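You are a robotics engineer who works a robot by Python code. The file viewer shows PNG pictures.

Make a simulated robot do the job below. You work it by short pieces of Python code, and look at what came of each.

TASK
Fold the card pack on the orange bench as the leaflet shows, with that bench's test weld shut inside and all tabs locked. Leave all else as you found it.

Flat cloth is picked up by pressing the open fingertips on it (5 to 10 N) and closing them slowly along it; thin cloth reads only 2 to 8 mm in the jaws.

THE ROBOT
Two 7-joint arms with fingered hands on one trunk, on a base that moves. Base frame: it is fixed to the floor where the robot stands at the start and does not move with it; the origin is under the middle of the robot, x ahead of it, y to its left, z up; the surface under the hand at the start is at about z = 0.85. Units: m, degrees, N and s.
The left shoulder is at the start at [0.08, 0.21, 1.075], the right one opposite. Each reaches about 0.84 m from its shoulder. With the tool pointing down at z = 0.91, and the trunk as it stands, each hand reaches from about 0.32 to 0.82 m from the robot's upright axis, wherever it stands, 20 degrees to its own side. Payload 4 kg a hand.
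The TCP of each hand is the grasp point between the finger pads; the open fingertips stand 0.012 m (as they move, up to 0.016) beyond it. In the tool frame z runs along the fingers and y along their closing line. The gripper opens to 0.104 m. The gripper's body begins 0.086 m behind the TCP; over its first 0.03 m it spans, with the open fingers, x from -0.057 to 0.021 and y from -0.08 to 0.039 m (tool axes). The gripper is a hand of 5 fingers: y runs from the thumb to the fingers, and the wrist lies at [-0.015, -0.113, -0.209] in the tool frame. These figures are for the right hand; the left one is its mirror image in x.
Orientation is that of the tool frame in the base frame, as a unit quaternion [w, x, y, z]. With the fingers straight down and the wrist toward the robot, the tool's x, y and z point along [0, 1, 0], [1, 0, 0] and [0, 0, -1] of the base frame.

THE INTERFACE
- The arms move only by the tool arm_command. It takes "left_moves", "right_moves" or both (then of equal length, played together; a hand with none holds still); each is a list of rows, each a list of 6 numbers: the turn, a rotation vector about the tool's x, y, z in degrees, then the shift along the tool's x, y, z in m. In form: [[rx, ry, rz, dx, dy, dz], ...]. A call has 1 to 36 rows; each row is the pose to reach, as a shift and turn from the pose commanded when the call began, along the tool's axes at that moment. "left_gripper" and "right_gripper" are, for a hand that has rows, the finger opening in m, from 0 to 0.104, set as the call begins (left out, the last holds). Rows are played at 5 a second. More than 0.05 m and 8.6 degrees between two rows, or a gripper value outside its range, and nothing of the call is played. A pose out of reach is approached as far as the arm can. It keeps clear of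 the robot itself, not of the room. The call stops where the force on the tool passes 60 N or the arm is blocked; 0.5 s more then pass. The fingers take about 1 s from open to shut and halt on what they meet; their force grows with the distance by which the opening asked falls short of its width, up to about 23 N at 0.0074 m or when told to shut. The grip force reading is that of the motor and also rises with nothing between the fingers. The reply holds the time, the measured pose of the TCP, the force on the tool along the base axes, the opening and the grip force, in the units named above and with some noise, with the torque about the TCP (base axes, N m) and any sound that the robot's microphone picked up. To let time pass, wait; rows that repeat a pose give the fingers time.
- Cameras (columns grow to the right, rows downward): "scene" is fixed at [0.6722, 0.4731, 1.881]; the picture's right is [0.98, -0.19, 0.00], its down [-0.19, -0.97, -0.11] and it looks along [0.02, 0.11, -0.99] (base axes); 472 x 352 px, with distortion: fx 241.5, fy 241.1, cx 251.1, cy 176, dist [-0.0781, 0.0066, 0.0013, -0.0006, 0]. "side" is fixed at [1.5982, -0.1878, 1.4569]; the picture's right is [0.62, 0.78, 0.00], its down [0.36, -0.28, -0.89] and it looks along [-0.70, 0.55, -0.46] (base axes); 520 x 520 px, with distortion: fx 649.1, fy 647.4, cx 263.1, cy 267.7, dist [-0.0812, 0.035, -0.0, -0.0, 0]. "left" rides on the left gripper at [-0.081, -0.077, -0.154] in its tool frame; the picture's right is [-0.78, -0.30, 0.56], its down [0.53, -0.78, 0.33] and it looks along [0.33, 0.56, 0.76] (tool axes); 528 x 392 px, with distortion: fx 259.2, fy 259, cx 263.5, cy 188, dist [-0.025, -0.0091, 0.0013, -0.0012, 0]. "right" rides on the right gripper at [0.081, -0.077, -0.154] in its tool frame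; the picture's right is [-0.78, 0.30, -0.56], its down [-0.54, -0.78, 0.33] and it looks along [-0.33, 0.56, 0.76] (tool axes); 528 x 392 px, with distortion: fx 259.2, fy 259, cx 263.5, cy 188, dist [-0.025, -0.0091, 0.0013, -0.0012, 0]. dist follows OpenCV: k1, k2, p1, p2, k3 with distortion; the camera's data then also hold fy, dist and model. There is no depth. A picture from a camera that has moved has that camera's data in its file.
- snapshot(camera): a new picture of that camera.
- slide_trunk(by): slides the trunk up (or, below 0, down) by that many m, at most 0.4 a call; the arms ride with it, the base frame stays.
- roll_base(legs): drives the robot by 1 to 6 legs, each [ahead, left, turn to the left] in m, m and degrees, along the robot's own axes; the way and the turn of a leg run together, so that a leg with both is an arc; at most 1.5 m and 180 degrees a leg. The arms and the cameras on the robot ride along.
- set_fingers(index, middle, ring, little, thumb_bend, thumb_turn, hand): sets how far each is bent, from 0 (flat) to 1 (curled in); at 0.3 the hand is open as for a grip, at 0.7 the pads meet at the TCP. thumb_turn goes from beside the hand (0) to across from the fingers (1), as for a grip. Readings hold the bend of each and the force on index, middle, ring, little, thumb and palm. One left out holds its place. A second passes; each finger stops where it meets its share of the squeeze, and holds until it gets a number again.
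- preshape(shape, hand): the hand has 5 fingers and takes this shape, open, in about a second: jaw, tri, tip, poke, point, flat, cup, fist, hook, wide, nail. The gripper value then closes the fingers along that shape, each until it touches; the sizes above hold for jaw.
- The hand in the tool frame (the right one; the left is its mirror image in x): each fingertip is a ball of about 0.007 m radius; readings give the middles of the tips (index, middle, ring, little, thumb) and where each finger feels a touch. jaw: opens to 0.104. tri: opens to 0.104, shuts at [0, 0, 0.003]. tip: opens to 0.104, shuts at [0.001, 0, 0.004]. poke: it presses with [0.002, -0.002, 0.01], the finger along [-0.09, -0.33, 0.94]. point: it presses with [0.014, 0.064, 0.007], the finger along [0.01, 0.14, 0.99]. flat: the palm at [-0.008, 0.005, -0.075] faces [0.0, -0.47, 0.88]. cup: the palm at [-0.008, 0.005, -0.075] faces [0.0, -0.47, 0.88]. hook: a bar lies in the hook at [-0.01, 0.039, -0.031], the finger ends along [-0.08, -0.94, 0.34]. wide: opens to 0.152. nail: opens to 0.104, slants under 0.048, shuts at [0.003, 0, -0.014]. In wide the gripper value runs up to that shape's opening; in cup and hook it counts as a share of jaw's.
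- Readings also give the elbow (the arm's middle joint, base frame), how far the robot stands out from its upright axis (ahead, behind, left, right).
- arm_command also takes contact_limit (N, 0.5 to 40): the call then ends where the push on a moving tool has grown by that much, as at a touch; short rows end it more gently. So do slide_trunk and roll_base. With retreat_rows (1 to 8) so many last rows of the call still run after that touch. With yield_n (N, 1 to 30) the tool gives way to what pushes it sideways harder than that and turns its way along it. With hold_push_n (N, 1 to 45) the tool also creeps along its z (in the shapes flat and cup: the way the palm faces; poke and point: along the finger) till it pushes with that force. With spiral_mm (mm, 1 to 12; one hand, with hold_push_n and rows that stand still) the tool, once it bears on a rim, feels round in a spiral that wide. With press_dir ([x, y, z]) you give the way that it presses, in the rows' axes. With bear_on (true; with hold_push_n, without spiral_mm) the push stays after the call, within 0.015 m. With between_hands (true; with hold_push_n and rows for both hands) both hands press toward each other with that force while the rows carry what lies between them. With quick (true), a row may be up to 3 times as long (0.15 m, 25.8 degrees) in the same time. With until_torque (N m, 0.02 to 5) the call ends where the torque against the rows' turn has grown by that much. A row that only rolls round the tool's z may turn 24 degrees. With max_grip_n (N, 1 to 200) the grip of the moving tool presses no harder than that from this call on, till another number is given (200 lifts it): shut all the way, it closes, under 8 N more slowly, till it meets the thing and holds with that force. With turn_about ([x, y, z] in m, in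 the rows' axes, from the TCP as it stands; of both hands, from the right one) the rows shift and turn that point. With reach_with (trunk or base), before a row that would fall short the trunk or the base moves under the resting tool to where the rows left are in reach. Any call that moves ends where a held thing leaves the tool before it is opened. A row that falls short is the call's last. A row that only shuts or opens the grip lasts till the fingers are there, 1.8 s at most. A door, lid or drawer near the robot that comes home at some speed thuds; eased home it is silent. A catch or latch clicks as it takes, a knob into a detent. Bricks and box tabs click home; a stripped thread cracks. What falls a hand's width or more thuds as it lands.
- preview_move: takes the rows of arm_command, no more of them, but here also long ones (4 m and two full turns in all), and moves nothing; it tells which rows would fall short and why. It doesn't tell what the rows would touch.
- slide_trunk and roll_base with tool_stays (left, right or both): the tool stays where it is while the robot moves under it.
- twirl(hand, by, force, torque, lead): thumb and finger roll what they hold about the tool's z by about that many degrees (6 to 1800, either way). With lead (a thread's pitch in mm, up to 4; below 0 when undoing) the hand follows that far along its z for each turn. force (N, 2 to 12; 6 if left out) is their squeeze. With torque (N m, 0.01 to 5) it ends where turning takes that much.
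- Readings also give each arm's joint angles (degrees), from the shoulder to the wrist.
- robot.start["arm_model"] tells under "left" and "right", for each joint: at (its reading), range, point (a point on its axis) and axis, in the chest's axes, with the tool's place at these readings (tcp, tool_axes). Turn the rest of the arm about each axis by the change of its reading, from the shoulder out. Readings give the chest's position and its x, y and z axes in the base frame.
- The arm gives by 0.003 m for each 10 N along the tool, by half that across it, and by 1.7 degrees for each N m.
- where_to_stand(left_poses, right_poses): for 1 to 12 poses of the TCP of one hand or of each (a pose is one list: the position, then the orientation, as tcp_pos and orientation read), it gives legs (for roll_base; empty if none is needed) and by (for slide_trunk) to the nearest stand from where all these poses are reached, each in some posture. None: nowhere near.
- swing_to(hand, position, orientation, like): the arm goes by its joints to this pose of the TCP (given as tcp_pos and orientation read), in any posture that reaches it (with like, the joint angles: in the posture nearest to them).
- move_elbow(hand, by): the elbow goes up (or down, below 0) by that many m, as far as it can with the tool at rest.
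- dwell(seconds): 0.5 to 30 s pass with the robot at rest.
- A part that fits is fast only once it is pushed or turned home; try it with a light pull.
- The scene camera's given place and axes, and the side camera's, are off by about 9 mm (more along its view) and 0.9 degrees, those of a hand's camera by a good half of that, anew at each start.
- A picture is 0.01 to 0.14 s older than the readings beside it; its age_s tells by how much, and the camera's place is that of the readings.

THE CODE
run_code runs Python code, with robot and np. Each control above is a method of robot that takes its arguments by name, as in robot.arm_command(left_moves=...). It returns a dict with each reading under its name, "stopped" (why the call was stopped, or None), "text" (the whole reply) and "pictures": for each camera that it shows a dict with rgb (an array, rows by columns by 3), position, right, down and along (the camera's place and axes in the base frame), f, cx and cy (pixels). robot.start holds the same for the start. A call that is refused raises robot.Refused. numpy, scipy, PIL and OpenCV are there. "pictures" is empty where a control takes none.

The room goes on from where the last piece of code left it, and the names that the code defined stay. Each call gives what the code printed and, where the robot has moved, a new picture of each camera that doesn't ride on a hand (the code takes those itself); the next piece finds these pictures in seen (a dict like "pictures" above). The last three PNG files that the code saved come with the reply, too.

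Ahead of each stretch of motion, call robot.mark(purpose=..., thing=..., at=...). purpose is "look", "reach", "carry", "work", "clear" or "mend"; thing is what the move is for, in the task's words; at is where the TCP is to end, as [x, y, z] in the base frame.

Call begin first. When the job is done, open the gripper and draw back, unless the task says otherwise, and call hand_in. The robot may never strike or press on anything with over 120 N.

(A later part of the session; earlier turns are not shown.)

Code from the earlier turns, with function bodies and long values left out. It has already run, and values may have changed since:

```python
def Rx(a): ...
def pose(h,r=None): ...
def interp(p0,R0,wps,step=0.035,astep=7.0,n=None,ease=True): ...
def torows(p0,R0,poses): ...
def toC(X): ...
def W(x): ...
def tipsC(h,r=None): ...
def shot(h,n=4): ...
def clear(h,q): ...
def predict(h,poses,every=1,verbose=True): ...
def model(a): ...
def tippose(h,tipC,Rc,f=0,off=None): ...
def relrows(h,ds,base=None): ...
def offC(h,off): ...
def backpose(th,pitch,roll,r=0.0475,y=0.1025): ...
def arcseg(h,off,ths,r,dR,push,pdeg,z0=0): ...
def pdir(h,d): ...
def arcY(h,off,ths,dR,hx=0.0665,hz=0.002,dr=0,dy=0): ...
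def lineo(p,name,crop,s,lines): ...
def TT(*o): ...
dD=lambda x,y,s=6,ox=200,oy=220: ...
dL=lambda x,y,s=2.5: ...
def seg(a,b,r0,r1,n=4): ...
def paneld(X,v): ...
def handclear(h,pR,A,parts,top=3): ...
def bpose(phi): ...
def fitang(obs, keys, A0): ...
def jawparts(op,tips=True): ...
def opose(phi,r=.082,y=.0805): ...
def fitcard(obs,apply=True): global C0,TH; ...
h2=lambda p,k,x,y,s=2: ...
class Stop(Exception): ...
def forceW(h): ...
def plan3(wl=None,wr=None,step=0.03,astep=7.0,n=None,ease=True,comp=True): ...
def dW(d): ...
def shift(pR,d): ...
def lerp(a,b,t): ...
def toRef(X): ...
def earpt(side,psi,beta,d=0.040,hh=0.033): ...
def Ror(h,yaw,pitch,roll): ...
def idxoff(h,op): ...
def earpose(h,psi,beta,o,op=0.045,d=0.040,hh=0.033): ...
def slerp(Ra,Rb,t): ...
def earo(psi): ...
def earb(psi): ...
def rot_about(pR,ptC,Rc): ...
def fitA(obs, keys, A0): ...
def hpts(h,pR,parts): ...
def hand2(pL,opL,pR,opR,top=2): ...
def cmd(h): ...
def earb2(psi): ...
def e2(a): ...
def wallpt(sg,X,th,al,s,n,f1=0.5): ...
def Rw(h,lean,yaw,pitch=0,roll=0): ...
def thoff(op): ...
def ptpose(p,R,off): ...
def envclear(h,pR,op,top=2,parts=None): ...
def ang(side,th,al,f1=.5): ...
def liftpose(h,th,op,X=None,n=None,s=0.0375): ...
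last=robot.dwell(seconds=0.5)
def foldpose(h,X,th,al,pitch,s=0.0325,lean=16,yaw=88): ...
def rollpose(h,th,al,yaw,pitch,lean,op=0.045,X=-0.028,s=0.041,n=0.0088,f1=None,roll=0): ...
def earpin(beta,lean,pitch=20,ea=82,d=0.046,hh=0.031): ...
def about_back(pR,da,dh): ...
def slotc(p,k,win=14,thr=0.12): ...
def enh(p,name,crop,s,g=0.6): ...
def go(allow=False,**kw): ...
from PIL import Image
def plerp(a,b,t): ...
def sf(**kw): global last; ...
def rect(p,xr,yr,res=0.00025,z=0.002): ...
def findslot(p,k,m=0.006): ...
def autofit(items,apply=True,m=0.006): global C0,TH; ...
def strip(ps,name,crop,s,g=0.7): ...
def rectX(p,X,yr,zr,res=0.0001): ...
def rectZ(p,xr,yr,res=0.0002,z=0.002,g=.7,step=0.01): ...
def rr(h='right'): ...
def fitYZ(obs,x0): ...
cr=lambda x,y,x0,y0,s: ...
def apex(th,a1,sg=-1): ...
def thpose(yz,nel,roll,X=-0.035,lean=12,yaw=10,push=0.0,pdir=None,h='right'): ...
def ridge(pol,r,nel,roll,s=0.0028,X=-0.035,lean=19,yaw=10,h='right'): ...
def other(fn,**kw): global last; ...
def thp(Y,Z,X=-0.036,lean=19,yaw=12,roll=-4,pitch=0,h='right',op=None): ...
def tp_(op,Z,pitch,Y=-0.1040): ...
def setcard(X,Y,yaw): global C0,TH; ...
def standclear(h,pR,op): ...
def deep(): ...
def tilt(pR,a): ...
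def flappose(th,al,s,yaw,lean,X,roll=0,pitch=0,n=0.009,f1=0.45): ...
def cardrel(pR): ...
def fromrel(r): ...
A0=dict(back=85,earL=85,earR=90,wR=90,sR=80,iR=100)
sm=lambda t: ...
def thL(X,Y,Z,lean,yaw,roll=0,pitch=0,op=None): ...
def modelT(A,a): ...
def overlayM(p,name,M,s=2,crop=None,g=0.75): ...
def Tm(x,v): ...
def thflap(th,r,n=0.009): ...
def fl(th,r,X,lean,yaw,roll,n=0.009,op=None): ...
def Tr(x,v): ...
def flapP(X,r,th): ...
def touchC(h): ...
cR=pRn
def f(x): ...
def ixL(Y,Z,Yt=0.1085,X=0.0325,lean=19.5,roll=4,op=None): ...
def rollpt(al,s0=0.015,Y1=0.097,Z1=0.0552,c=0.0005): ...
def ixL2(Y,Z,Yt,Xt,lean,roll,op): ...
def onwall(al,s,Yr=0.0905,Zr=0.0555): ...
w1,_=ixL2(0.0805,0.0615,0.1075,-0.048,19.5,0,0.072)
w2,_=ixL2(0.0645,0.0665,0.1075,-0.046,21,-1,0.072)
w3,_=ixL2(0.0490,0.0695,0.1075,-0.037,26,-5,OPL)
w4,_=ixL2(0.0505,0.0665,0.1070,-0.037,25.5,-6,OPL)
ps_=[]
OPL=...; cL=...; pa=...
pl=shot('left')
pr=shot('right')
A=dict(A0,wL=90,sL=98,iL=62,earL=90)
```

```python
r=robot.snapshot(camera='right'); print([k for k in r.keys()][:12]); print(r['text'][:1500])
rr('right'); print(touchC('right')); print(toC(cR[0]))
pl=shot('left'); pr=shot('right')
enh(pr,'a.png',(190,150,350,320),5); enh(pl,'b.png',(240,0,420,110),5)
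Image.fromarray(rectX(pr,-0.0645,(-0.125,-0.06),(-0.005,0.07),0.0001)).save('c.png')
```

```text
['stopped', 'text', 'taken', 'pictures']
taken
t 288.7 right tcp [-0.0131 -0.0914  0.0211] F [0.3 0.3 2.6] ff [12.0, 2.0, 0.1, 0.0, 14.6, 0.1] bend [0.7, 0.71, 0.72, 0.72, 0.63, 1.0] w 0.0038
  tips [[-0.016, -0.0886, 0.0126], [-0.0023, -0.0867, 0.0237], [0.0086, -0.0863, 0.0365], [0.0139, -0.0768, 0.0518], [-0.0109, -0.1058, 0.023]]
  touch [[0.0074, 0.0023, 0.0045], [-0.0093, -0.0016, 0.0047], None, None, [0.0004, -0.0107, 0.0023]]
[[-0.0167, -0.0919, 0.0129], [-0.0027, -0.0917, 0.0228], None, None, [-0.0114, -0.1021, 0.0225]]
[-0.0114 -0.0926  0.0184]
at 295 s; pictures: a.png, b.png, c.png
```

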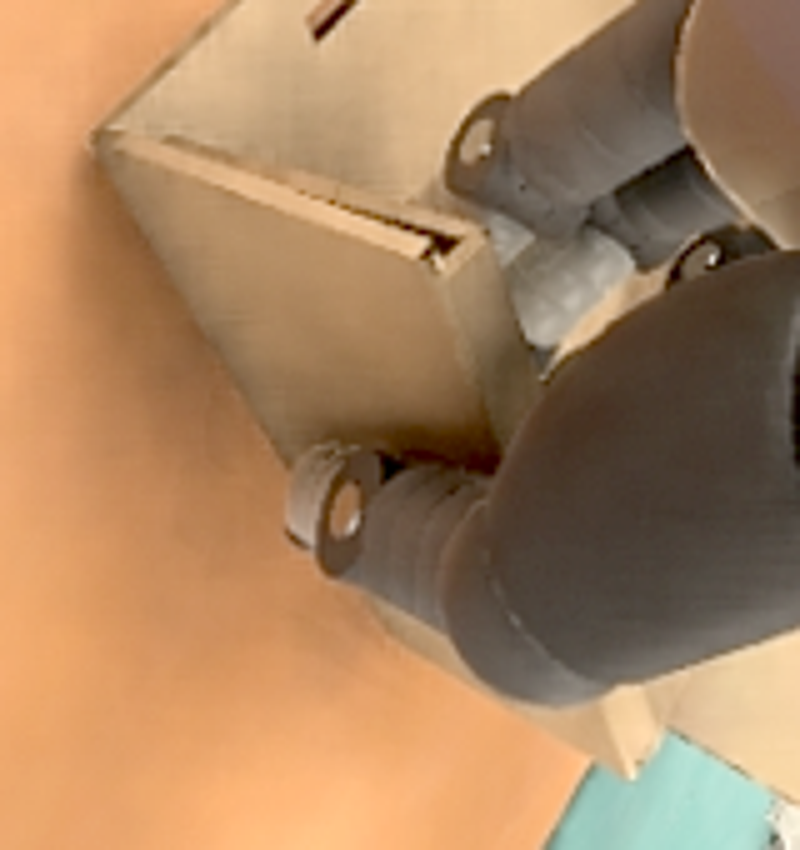

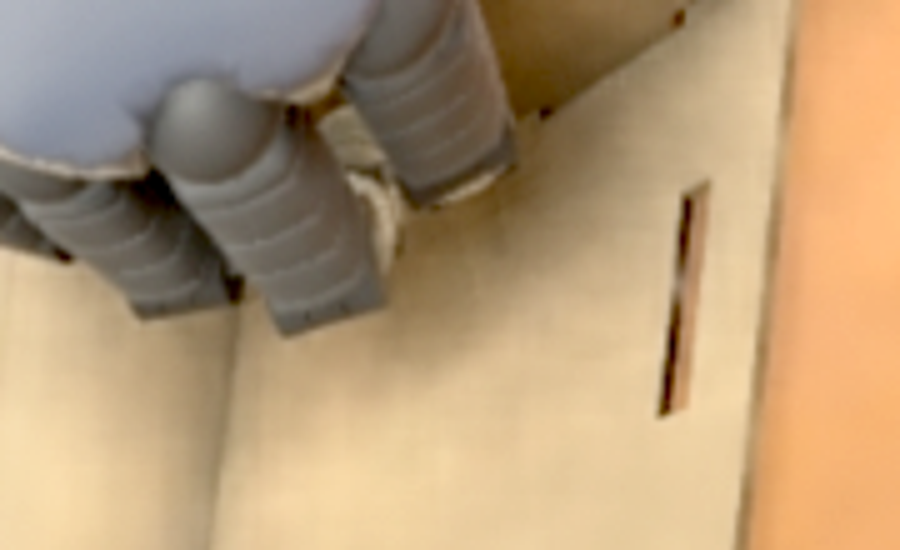

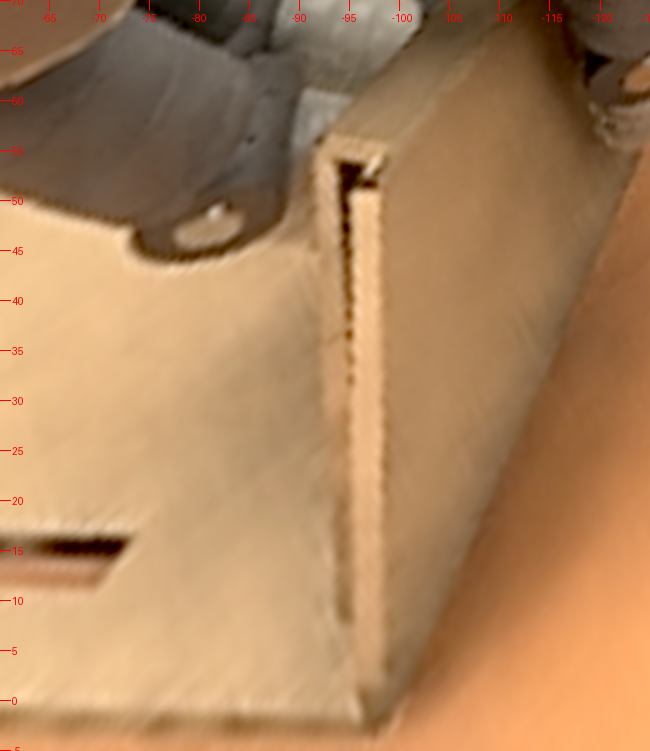

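```python
cL=pose('left'); cR=pose('right')
autofit([(pl,['FL','FR']),(pr,['FL','FR'])],False,0.005)
A=dict(A0,wL=90,sL=98,iL=31,earL=90)
overlayM(pl,'a.png',model(A),2)
Image.fromarray(rectX(pl,-0.0645,(0.04,0.125),(-0.005,0.07),0.0001)).save('c.png')
print(tipsC('left').round(4))
```

```text
FL [ 0.6 -2.1] score 0.24
FR [-0.1 -1.4] score 0.22
FL [ 1.6 -0.6] score 0.22
FR [ 0.4 -0.6] score 0.23
moved [ 0.0006 -0.0018 -0.6392] res mm [ 0.5  0.9  0.2  0.2 -0.5 -0.6 -0.3 -0.6]
[[ 0.0068  0.056   0.0348]
 [ 0.0206  0.0628  0.0437]
 [ 0.0268  0.0749  0.0528]
 [ 0.0327  0.0811  0.0697]
 [-0.0313  0.1087  0.0323]]
at 295 s; pictures: a.png, c.png
```

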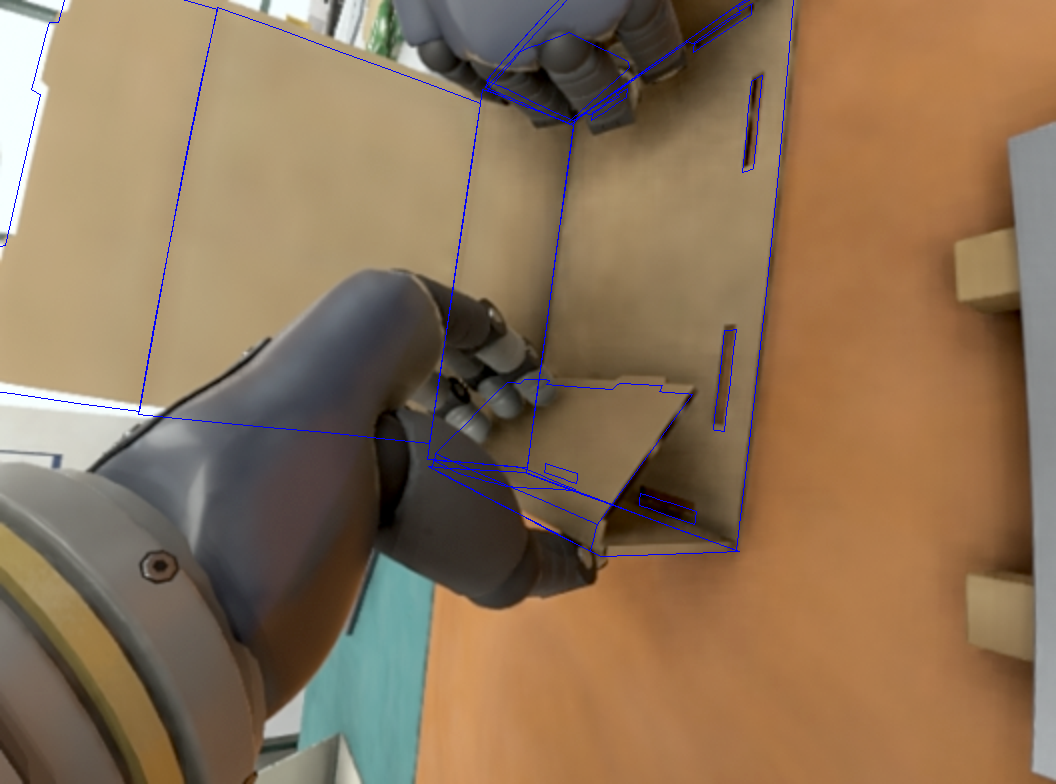

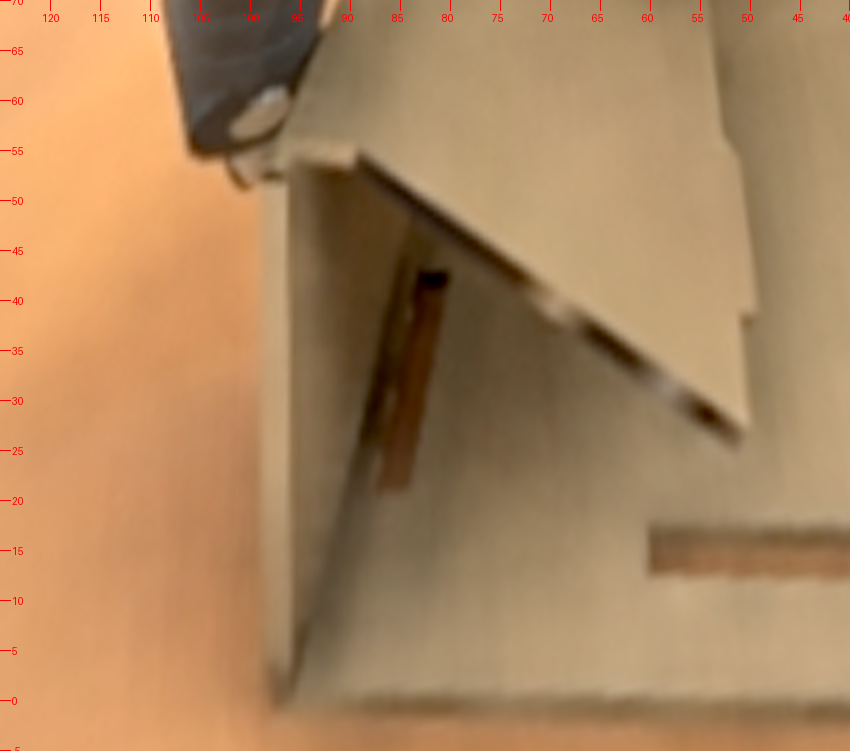

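```python
wa=thL(-0.028,0.1045,0.0305,22,57,-12,0,0.038)
wb=thL(-0.022,0.1045,0.029,22,65,-13,0,0.024)
wc=thL(-0.018,0.1048,0.028,22,72,-14,0,0.012)
pa=[plerp(cL,wa,0.15),plerp(cL,wa,0.5),wa,plerp(wa,wb,0.5),wb,plerp(wb,wc,0.5),wc,wc]
qs=predict('left',pa,verbose=False); print([clear('left',q)[0][0] for q in qs]); print([toC(p[0]).round(3).tolist() for p in [cL]+pa])
robot.mark(purpose='work',thing='left inner wall of the card pack: press the tabs home',at=[float(v) for v in wc[0]])
go(left_moves=torows(*cL,pa),left_gripper=0.004,allow=True); cL=pose('left') if last['stopped'] else pa[-1]
print(last['stopped']); rr('left'); print(touchC('left'))
pl=shot('left'); pr=shot('right')
A=dict(A0,wL=90,sL=90,iL=90,earL=90)
overlayM(pl,'a.png',model(A),2); enh(pr,'b.png',(320,20,470,190),5)
Image.fromarray(rectX(pl,-0.0645,(0.05,0.125),(-0.005,0.07),0.0001)).save('c.png')
```

```text
[np.float64(0.046), np.float64(0.043), np.float64(0.04), np.float64(0.035), np.float64(0.031), np.float64(0.027), np.float64(0.024), np.float64(0.024)]
[[-0.012, 0.084, 0.038], [-0.012, 0.083, 0.038], [-0.013, 0.083, 0.036], [-0.014, 0.082, 0.034], [-0.014, 0.084, 0.033], [-0.014, 0.087, 0.031], [-0.014, 0.089, 0.03], [-0.014, 0.092, 0.029], [-0.014, 0.092, 0.029]]
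  >> ['stopped in row 7 (left hand): the held thing left the tool; the commanded pose is now the measured one']
stopped in row 7 (left hand): the held thing left the tool; the commanded pose is now the measured one
t 296.8 left tcp [-0.0126  0.0862  0.031 ] F [-0.5 -2.1  1.4] ff [1.2, 1.9, 0.0, 0.0, 1.0, 0.0] bend [0.56, 0.54, 0.53, 0.59, 0.57, 1.0] w 0.0364
  tips [[-0.0034, 0.0629, 0.0245], [0.0111, 0.0672, 0.0319], [0.0222, 0.0725, 0.0425], [0.0282, 0.0809, 0.0601], [-0.0231, 0.1078, 0.0291]]
  touch [[-0.0042, 0.0213, 0.0074], [0.0155, 0.0271, 0.0126], None, None, [-0.0029, -0.0175, 0.001]]
[[-0.003, 0.0674, 0.0221], [0.0174, 0.0718, 0.0257], None, None, [-0.0229, 0.1005, 0.0292]]
at 297 s; pictures: scene, side, a.png, b.png, c.png
```

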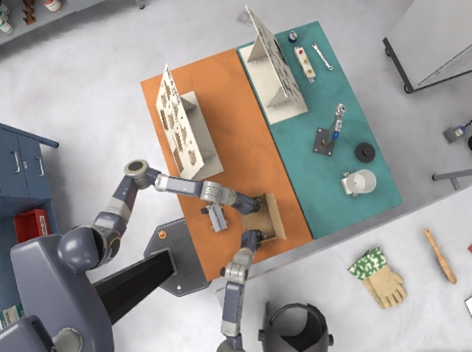

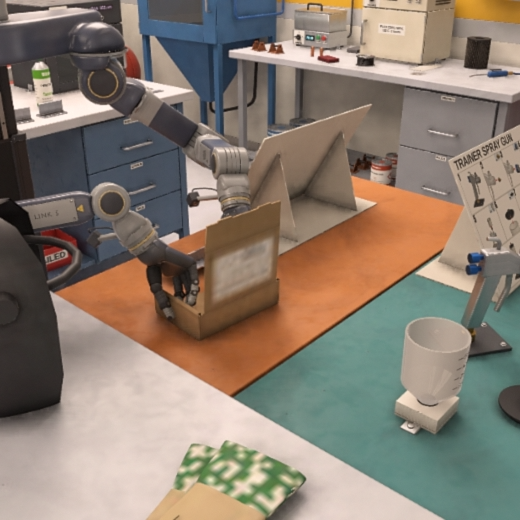

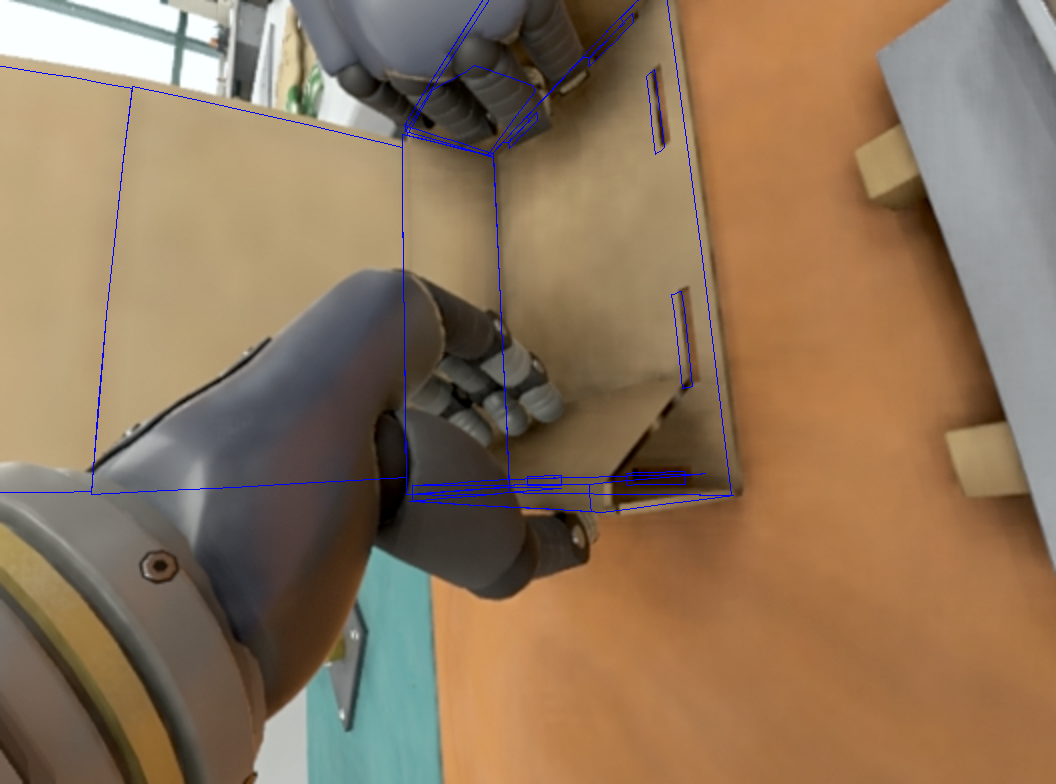

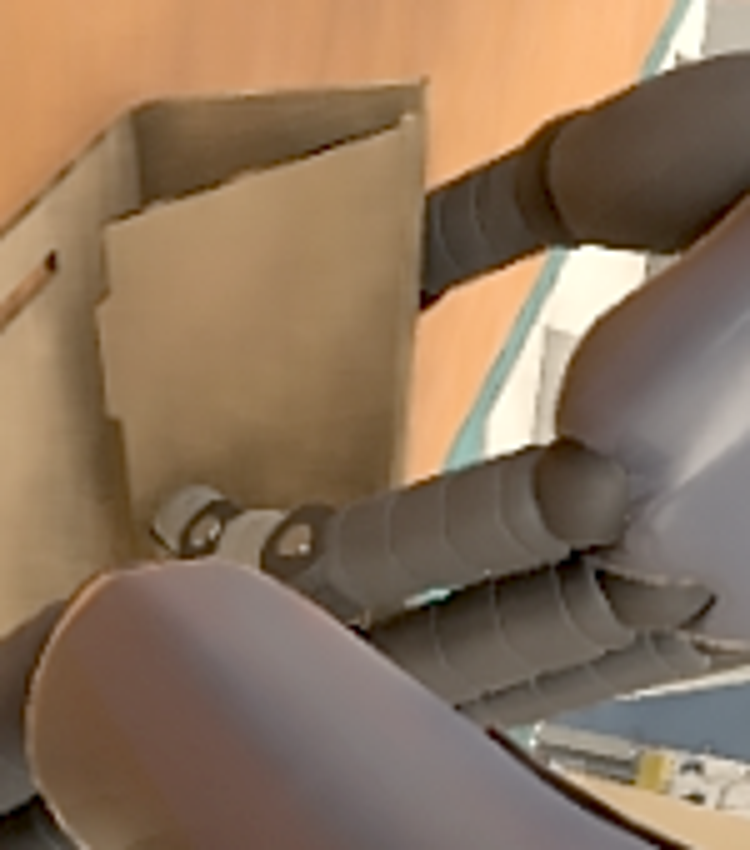

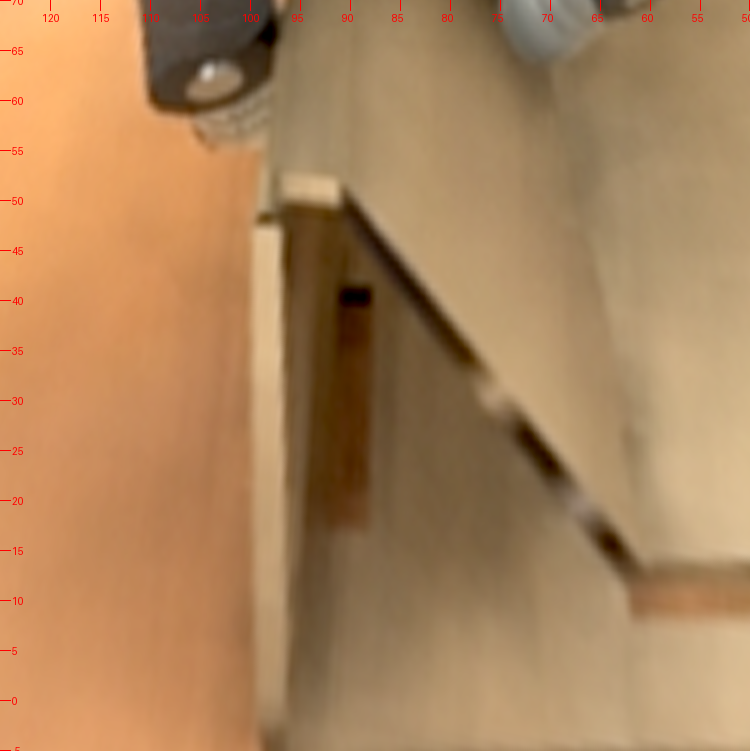

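```python
wc=thL(-0.019,0.1045,0.028,22,72,-14,0,0.012)
pa=[plerp(cL,wc,t) for t in (0,0,0.05,0.12,0.2,0.3,0.4,0.5,0.6,0.7,0.8,0.9,1,1)]
print(toC(cL[0]),toC(wc[0]))
robot.mark(purpose='work',thing='left inner wall of the card pack: press the tabs home',at=[float(v) for v in wc[0]])
go(left_moves=torows(*cL,pa),left_gripper=0.0,allow=True); cL=pose('left') if last['stopped'] else pa[-1]
print(last['stopped']); rr('left'); print(touchC('left'))
pl=shot('left'); pr=shot('right')
A=dict(A0,wL=90,sL=90,iL=90,earL=90)
overlayM(pl,'a.png',model(A),2); enh(pr,'b.png',(320,20,470,190),5)
Image.fromarray(rectX(pl,-0.0645,(0.05,0.125),(-0.01,0.07),0.0001)).save('c.png')
```

```text
[-0.0126  0.0862  0.031 ] [-0.0151  0.0913  0.0294]
None
t 299.7 left tcp [-0.016   0.0886  0.032 ] F [ 1.9 -2.1  2.5] ff [8.1, 6.3, 0.0, 0.1, 11.6, 0.0] bend [0.63, 0.59, 0.61, 0.65, 0.62, 1.0] w 0.0214
  tips [[-0.0127, 0.0736, 0.0252], [0.0024, 0.0737, 0.0311], [0.014, 0.0772, 0.043], [0.0213, 0.0849, 0.0603], [-0.0229, 0.1035, 0.0309]]
  touch [[-0.0053, 0.0123, 0.0062], [0.0153, 0.0182, 0.0117], None, None, [-0.0028, -0.012, 0.0009]]
[[-0.0135, 0.0771, 0.0231], [0.0082, 0.0792, 0.0266], None, None, [-0.0225, 0.099, 0.031]]
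at 300 s; pictures: scene, side, a.png, b.png, c.png
```

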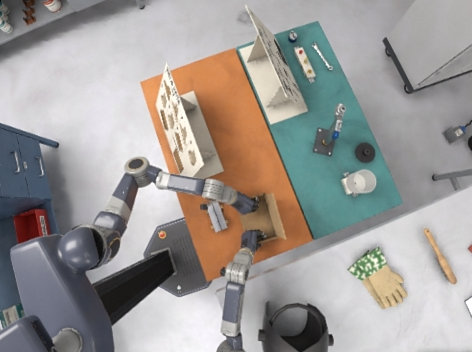

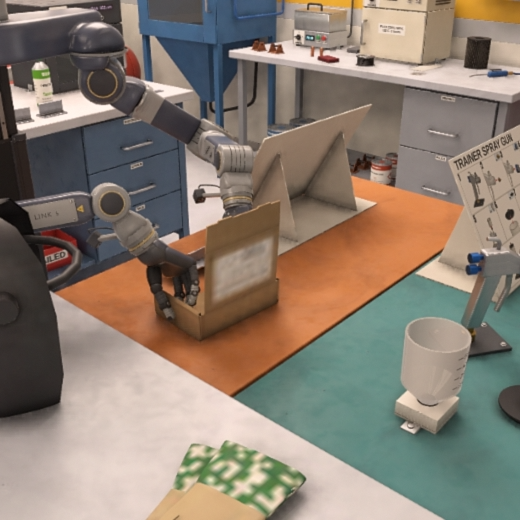

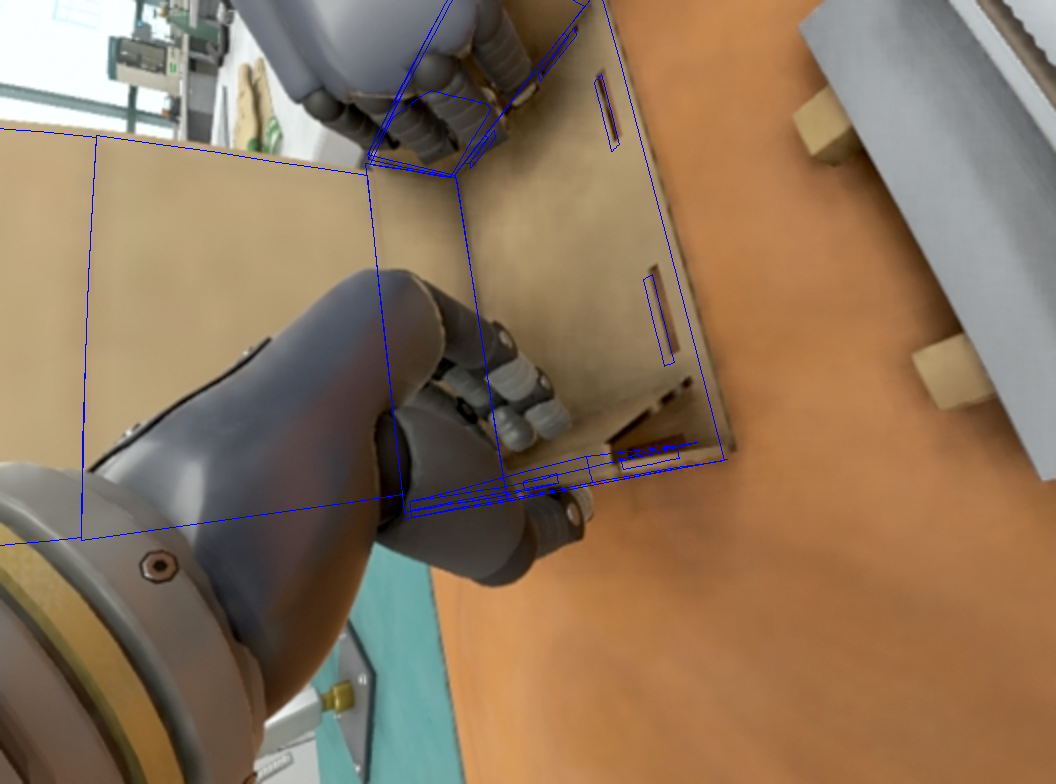

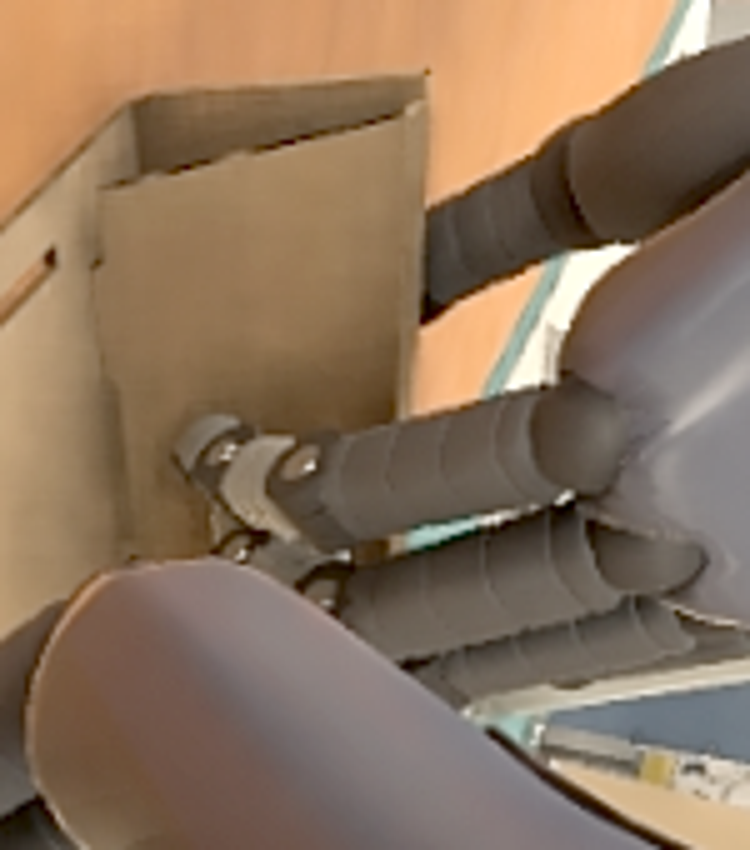

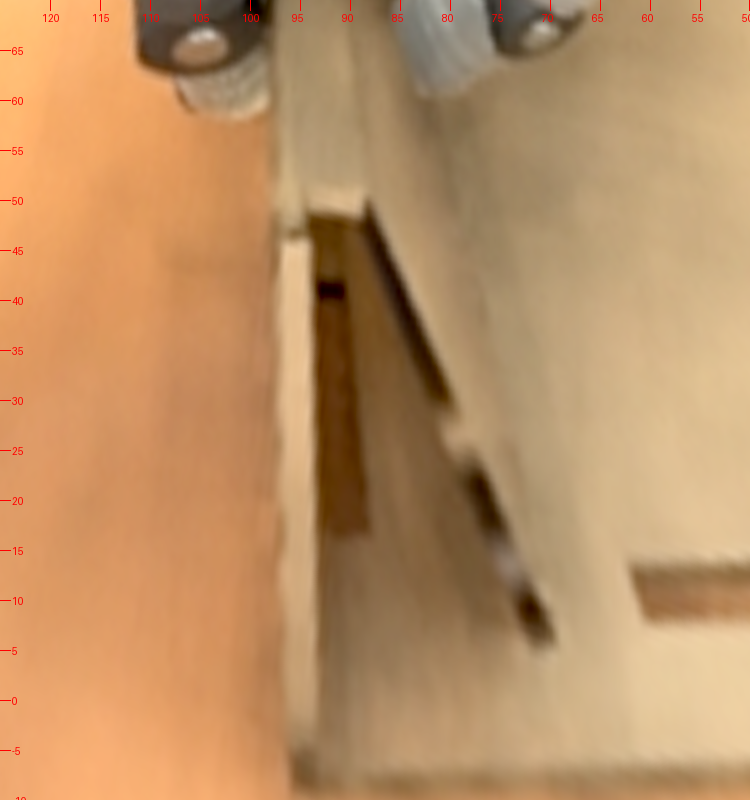

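```python
tc=toC(cL[0]+cL[1]@thoff(0.016))
wd=shift(rot_about(cL,tc,Rx(-3.5)),[0,0.0015,0])
pa=[plerp(cL,wd,t) for t in (0.15,0.35,0.55,0.75,0.9,1,1)]
qs=predict('left',pa,verbose=False); print([clear('left',q)[0][0] for q in qs]); print(toC(cL[0]+cL[1]@idxoff('left',0.016)),toC(wd[0]+wd[1]@idxoff('left',0.016)))
robot.mark(purpose='work',thing='left inner wall of the card pack: press the tabs home',at=[float(v) for v in wd[0]])
go(left_moves=torows(*cL,pa),left_gripper=0.0,max_grip_n=23,allow=True); cL=pose('left') if last['stopped'] else pa[-1]
print(last['stopped']); rr('left'); print(touchC('left'))
pl=shot('left'); pr=shot('right')
enh(pr,'b.png',(320,20,470,190),5)
Image.fromarray(rectX(pl,-0.0675,(0.05,0.125),(-0.01,0.07),0.0001)).save('c.png')
```

```text
[np.float64(0.023), np.float64(0.021), np.float64(0.02), np.float64(0.018), np.float64(0.016), np.float64(0.015), np.float64(0.015)]
[-0.013   0.0762  0.0217] [-0.013   0.0773  0.0236]
None
t 301.2 left tcp [-0.0169  0.09    0.0329] F [-1.  -2.5  3.2] ff [9.0, 6.8, 3.7, 0.0, 17.3, 0.0] bend [0.64, 0.6, 0.61, 0.67, 0.62, 1.0] w 0.019
  tips [[-0.0147, 0.0741, 0.026], [0.0017, 0.0761, 0.0331], [0.0134, 0.0808, 0.0431], [0.0213, 0.0885, 0.0614], [-0.0237, 0.1049, 0.031]]
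  touch [[-0.0061, 0.0103, 0.0055], [0.015, 0.0167, 0.0107], [0.03, 0.0163, 0.0052], None, [-0.0015, -0.0103, 0.001]]
[[-0.0163, 0.0794, 0.025], [0.006, 0.0812, 0.0287], [0.0167, 0.0854, 0.0399], None, [-0.0216, 0.0992, 0.0317]]
at 301 s; pictures: scene, side, b.png, c.png
```

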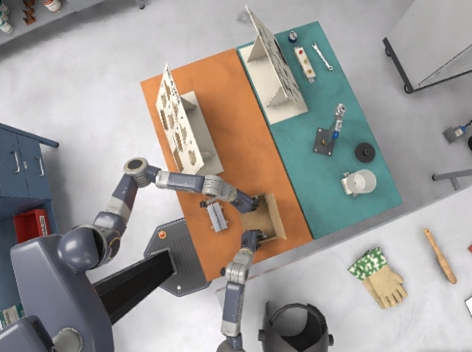

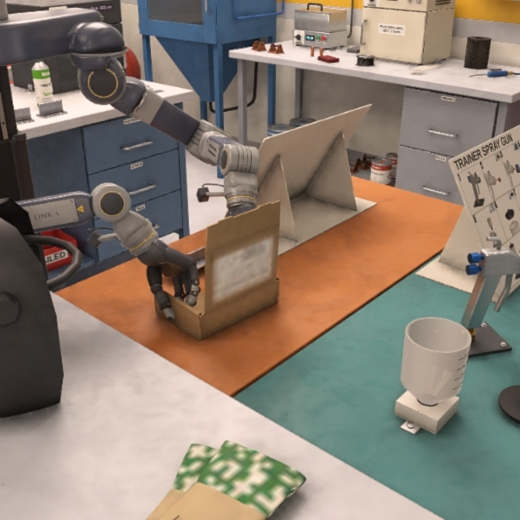

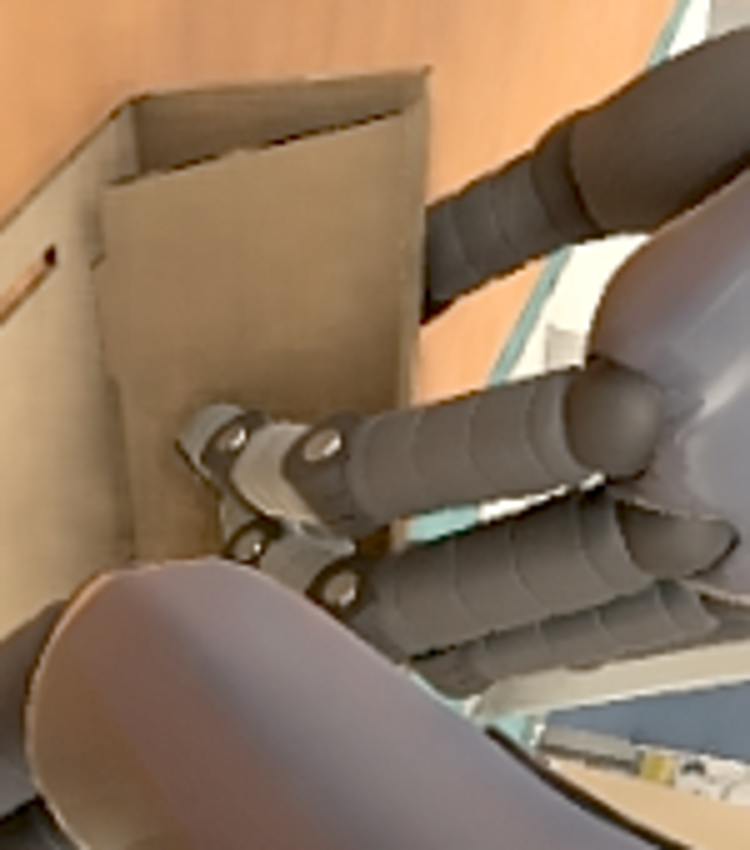

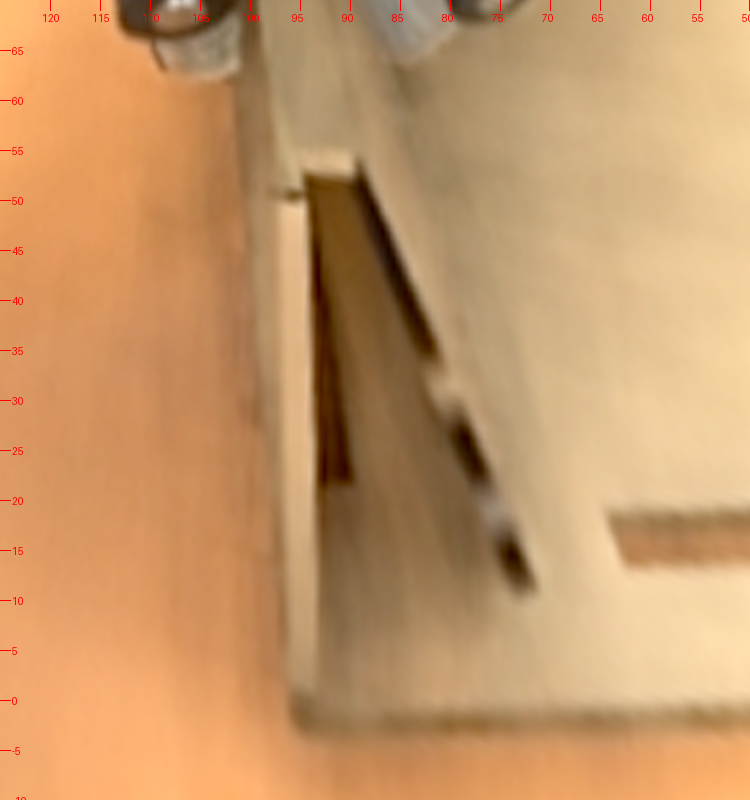

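```python
A=dict(A0,wL=90,sL=98,iL=62,earL=90)
for lean,yaw,roll,Z in [(20,82,-20,0.0235),(16,84,-20,0.0235),(24,85,-20,0.0235),(20,85,-23,0.025)]:
    p=thL(-0.020,0.1045,Z,lean,yaw,roll,0,0.023)
    q=predict('left',interp(*cL,[p]),verbose=False)[-1]
    print(lean,yaw,roll,'idx',toC(p[0]+p[1]@idxoff('left',0.023)).round(4),clear('left',q)[0],q[5].round(0),handclear('left',p,A,jawparts(0.023),6),hand2(p,0.023,cR,0.006,1))
```

```text
20 82 -20 idx [-0.0158  0.0687  0.01  ] (np.float64(0.03), 'fore', 'stand') -63.0 [(-0.003, 'th', 'wL'), (-0.002, 'idx_tip', 'iL'), (-0.002, 'mid_tip', 'iL'), (0.001, 'ring_tip', 'iL'), (0.009, 'little_tip', 'iL'), (0.013, 'idx_up', 'base')] [(0.041, 'idx_up', 'little_up')]
16 84 -20 idx [-0.018   0.0687  0.0094] (np.float64(0.025), 'fore', 'stand') -67.0 [(-0.003, 'th', 'wL'), (-0.002, 'idx_tip', 'iL'), (-0.002, 'mid_tip', 'iL'), (0.001, 'ring_tip', 'iL'), (0.009, 'little_tip', 'iL'), (0.012, 'idx_up', 'base')] [(0.041, 'idx_up', 'little_up')]
24 85 -20 idx [-0.0167  0.0688  0.0096] (np.float64(0.034), 'fore', 'stand') -61.0 [(-0.003, 'th', 'wL'), (-0.002, 'idx_tip', 'iL'), (-0.001, 'mid_tip', 'iL'), (0.003, 'ring_tip', 'iL'), (0.012, 'idx_up', 'base'), (0.012, 'little_tip', 'iL')] [(0.04, 'mid_up', 'little_up')]
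20 85 -23 idx [-0.0171  0.0696  0.0091] (np.float64(0.035), 'fore', 'stand') -65.0 [(-0.004, 'th', 'wL'), (-0.003, 'idx_tip', 'iL'), (-0.002, 'mid_tip', 'iL'), (0.001, 'ring_tip', 'iL'), (0.011, 'idx_up', 'base'), (0.011, 'little_tip', 'iL')] [(0.038, 'mid_up', 'little_up')]
at 301 s; pictures: none, as the robot has not moved
```

```python
we=thL(-0.020,0.1050,0.0235,19,80,-17,0,0.027)
print(toC(we[0]+we[1]@idxoff('left',0.027)))
pa=interp(*cL,[we],n=4,ease=False)
qs=predict('left',pa,verbose=False); print([clear('left',q)[0][0] for q in qs])
robot.mark(purpose='mend',thing='left inner wall of the card pack: pinch lower to press the tabs home',at=[float(v) for v in we[0]])
go(left_moves=torows(*cL,pa),left_gripper=0.027,allow=True); cL=pose('left') if last['stopped'] else pa[-1]
rr('left'); print(touchC('left'))
pl=shot('left'); pr=shot('right')
enh(pr,'b.png',(320,20,470,190),5)
Image.fromarray(rectX(pl,-0.0675,(0.05,0.125),(-0.01,0.07),0.0001)).save('c.png')
```

```text
[-0.0143  0.0647  0.0113]
[np.float64(0.018), np.float64(0.02), np.float64(0.023), np.float64(0.025)]
t 302.5 left tcp [-0.0156  0.0838  0.0223] F [-0.1  0.7  2.8] ff [1.9, 0.0, 0.0, 0.0, 1.9, 0.0] bend [0.6, 0.6, 0.6, 0.64, 0.58, 1.0] w 0.0287
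  tips [[-0.016, 0.066, 0.0113], [0.001, 0.0676, 0.0189], [0.0142, 0.0683, 0.028], [0.0246, 0.0715, 0.0445], [-0.0214, 0.1051, 0.0249]]
  touch [[-0.007, 0.0162, 0.0088], None, None, None, [-0.0012, -0.0148, -0.0003]]
[[-0.015, 0.07, 0.0083], None, None, None, [-0.0206, 0.0975, 0.0253]]
at 302 s; pictures: scene, side, b.png, c.png
```

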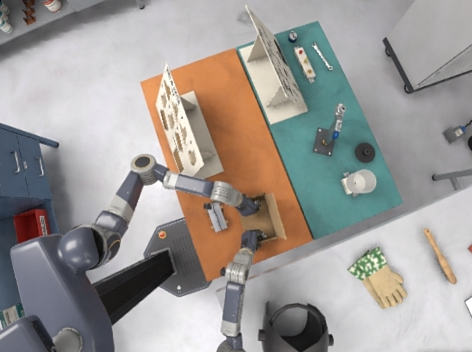

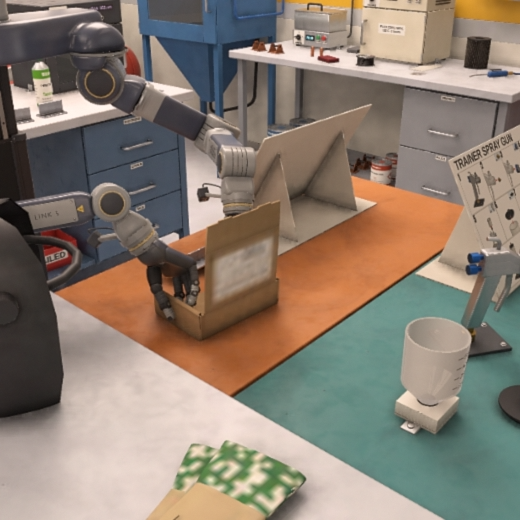

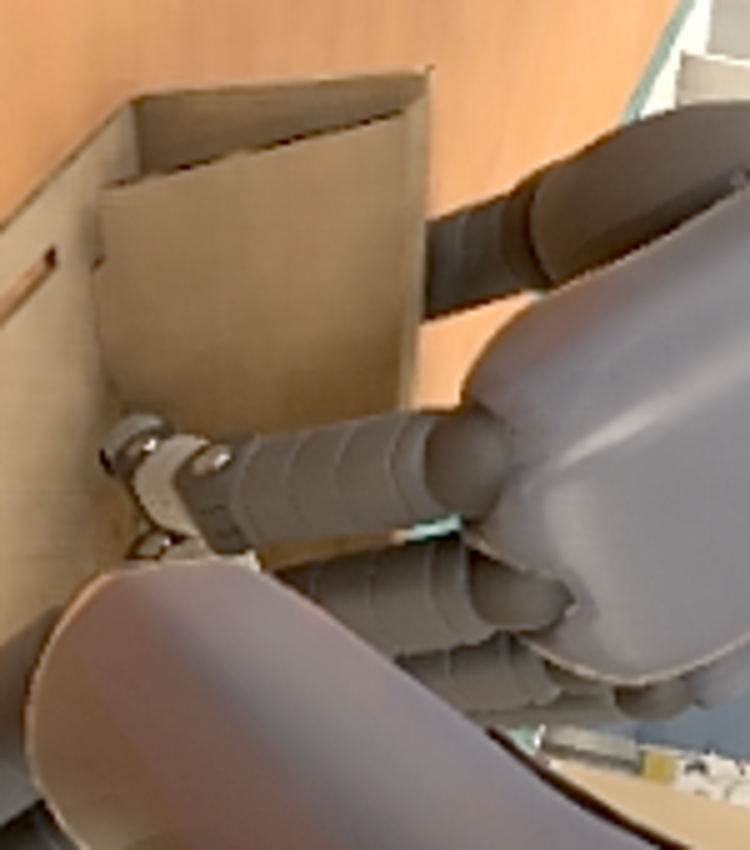

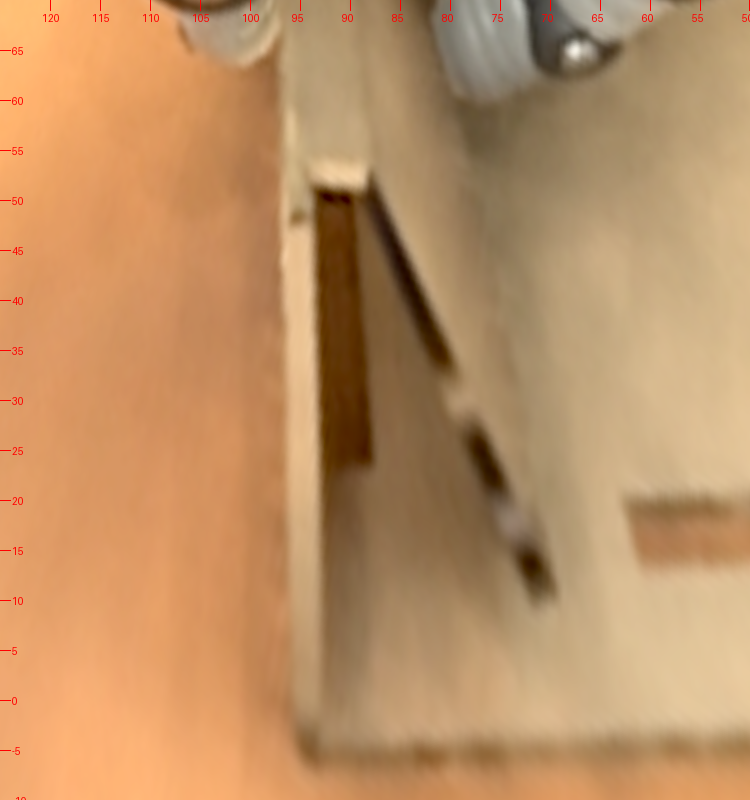

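```python
wf=thL(-0.020,0.1045,0.0225,19,82,-20,0,0.010)
print(toC(cL[0]),toC(wf[0]),toC(wf[0]+wf[1]@idxoff('left',0.010)))
pa=[plerp(cL,wf,t) for t in (0,0,0.06,0.16,0.28,0.4,0.52,0.64,0.76,0.88,1,1)]
robot.mark(purpose='work',thing='left inner wall of the card pack: press the tabs home',at=[float(v) for v in wf[0]])
go(left_moves=torows(*cL,pa),left_gripper=0.0,allow=True); cL=pose('left') if last['stopped'] else pa[-1]
rr('left'); print(touchC('left'))
pl=shot('left'); pr=shot('right')
enh(pr,'b.png',(320,20,470,190),5)
Image.fromarray(rectX(pl,-0.0675,(0.05,0.125),(-0.01,0.07),0.0001)).save('c.png')
```

```text
[-0.0155  0.0843  0.0217] [-0.0179  0.0918  0.0217] [-0.0192  0.0808  0.0125]
t 305.4 left tcp [-0.0187  0.0914  0.0225] F [-2.2  1.5 -0.4] ff [8.0, 7.0, 1.8, 0.6, 18.7, 0.0] bend [0.7, 0.67, 0.68, 0.69, 0.65, 1.0] w 0.0112
  tips [[-0.0211, 0.0828, 0.0151], [-0.0041, 0.0824, 0.0209], [0.0085, 0.0833, 0.0303], [0.0182, 0.0833, 0.0464], [-0.0208, 0.1025, 0.0238]]
  touch [[-0.005, 0.0042, 0.0036], [0.0138, 0.0075, 0.0073], [0.0274, 0.0075, 0.0003], [0.0429, 0.0047, -0.0095], [-0.0014, -0.0061, -0.0004]]
[[-0.0211, 0.088, 0.0163], [-0.0019, 0.0887, 0.0191], [0.0084, 0.0881, 0.0303], [0.019, 0.0895, 0.0455], [-0.0215, 0.0968, 0.024]]
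at 305 s; pictures: scene, side, b.png, c.png
```

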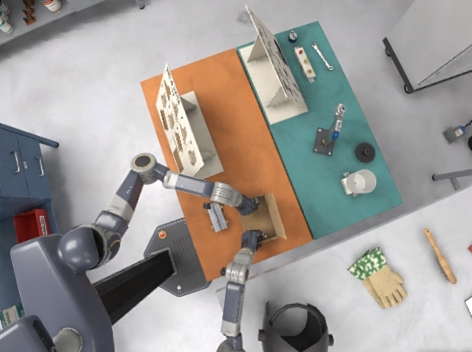

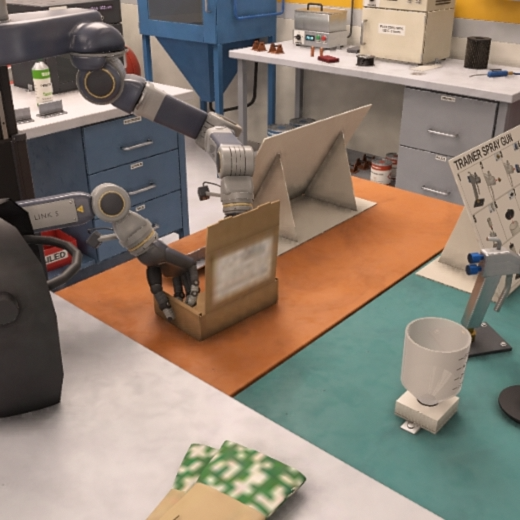

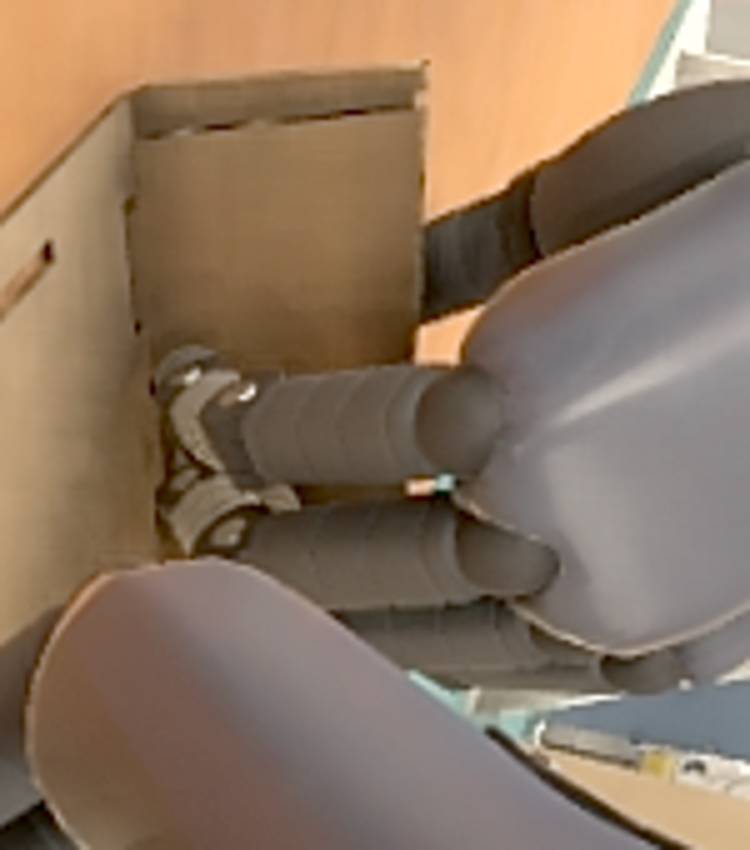

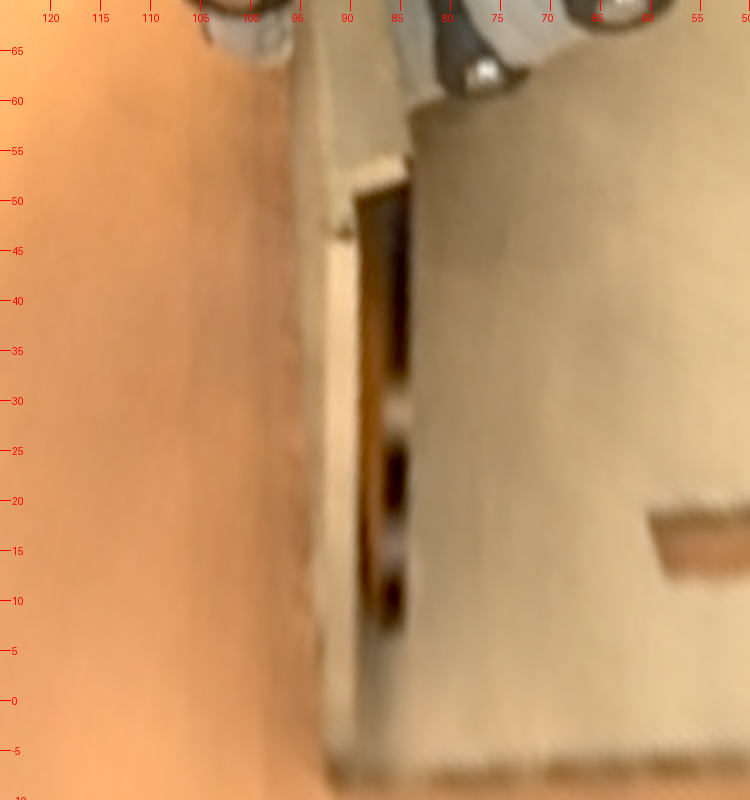

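```python
tc=tipsC('left')[4]
wg=shift(rot_about(cL,tc,Rx(3.5)),[0,0,-0.005])
print(toC(cL[0]+cL[1]@idxoff('left',0.010)),toC(wg[0]+wg[1]@idxoff('left',0.010)))
pa=[plerp(cL,wg,t) for t in (0.25,0.5,0.75,1)]
robot.mark(purpose='work',thing='left inner wall of the card pack: press the tabs home',at=[float(v) for v in wg[0]])
go(left_moves=torows(*cL,pa),allow=True); cL=pose('left') if last['stopped'] else pa[-1]
rr('left'); print(touchC('left'))
pl=shot('left'); pr=shot('right')
enh(pr,'b.png',(320,20,470,190),5)
Image.fromarray(rectX(pl,-0.0675,(0.05,0.125),(-0.01,0.07),0.0001)).save('c.png')
```

```text
[-0.0192  0.0808  0.0125] [-0.0192  0.0815  0.0062]
t 306.5 left tcp [-0.0171  0.0903  0.0218] F [-1.4  3.3 10.8] ff [10.1, 9.8, 1.8, 0.1, 24.9, 0.0] bend [0.7, 0.68, 0.69, 0.71, 0.64, 1.0] w 0.0112
  tips [[-0.0197, 0.0837, 0.0142], [-0.0044, 0.0823, 0.0198], [0.0097, 0.0814, 0.0305], [0.0199, 0.082, 0.0478], [-0.0197, 0.1017, 0.0232]]
  touch [[-0.0056, 0.0038, 0.0036], [0.0155, 0.0077, 0.0088], [0.0273, 0.0058, 0.0008], None, [-0.001, -0.0175, -0.0258]]
[[-0.0203, 0.0876, 0.0153], [0.0017, 0.0882, 0.0176], [0.0096, 0.0881, 0.0296], None, [-0.0303, 0.0963, 0.0494]]
at 306 s; pictures: scene, side, b.png, c.png
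```

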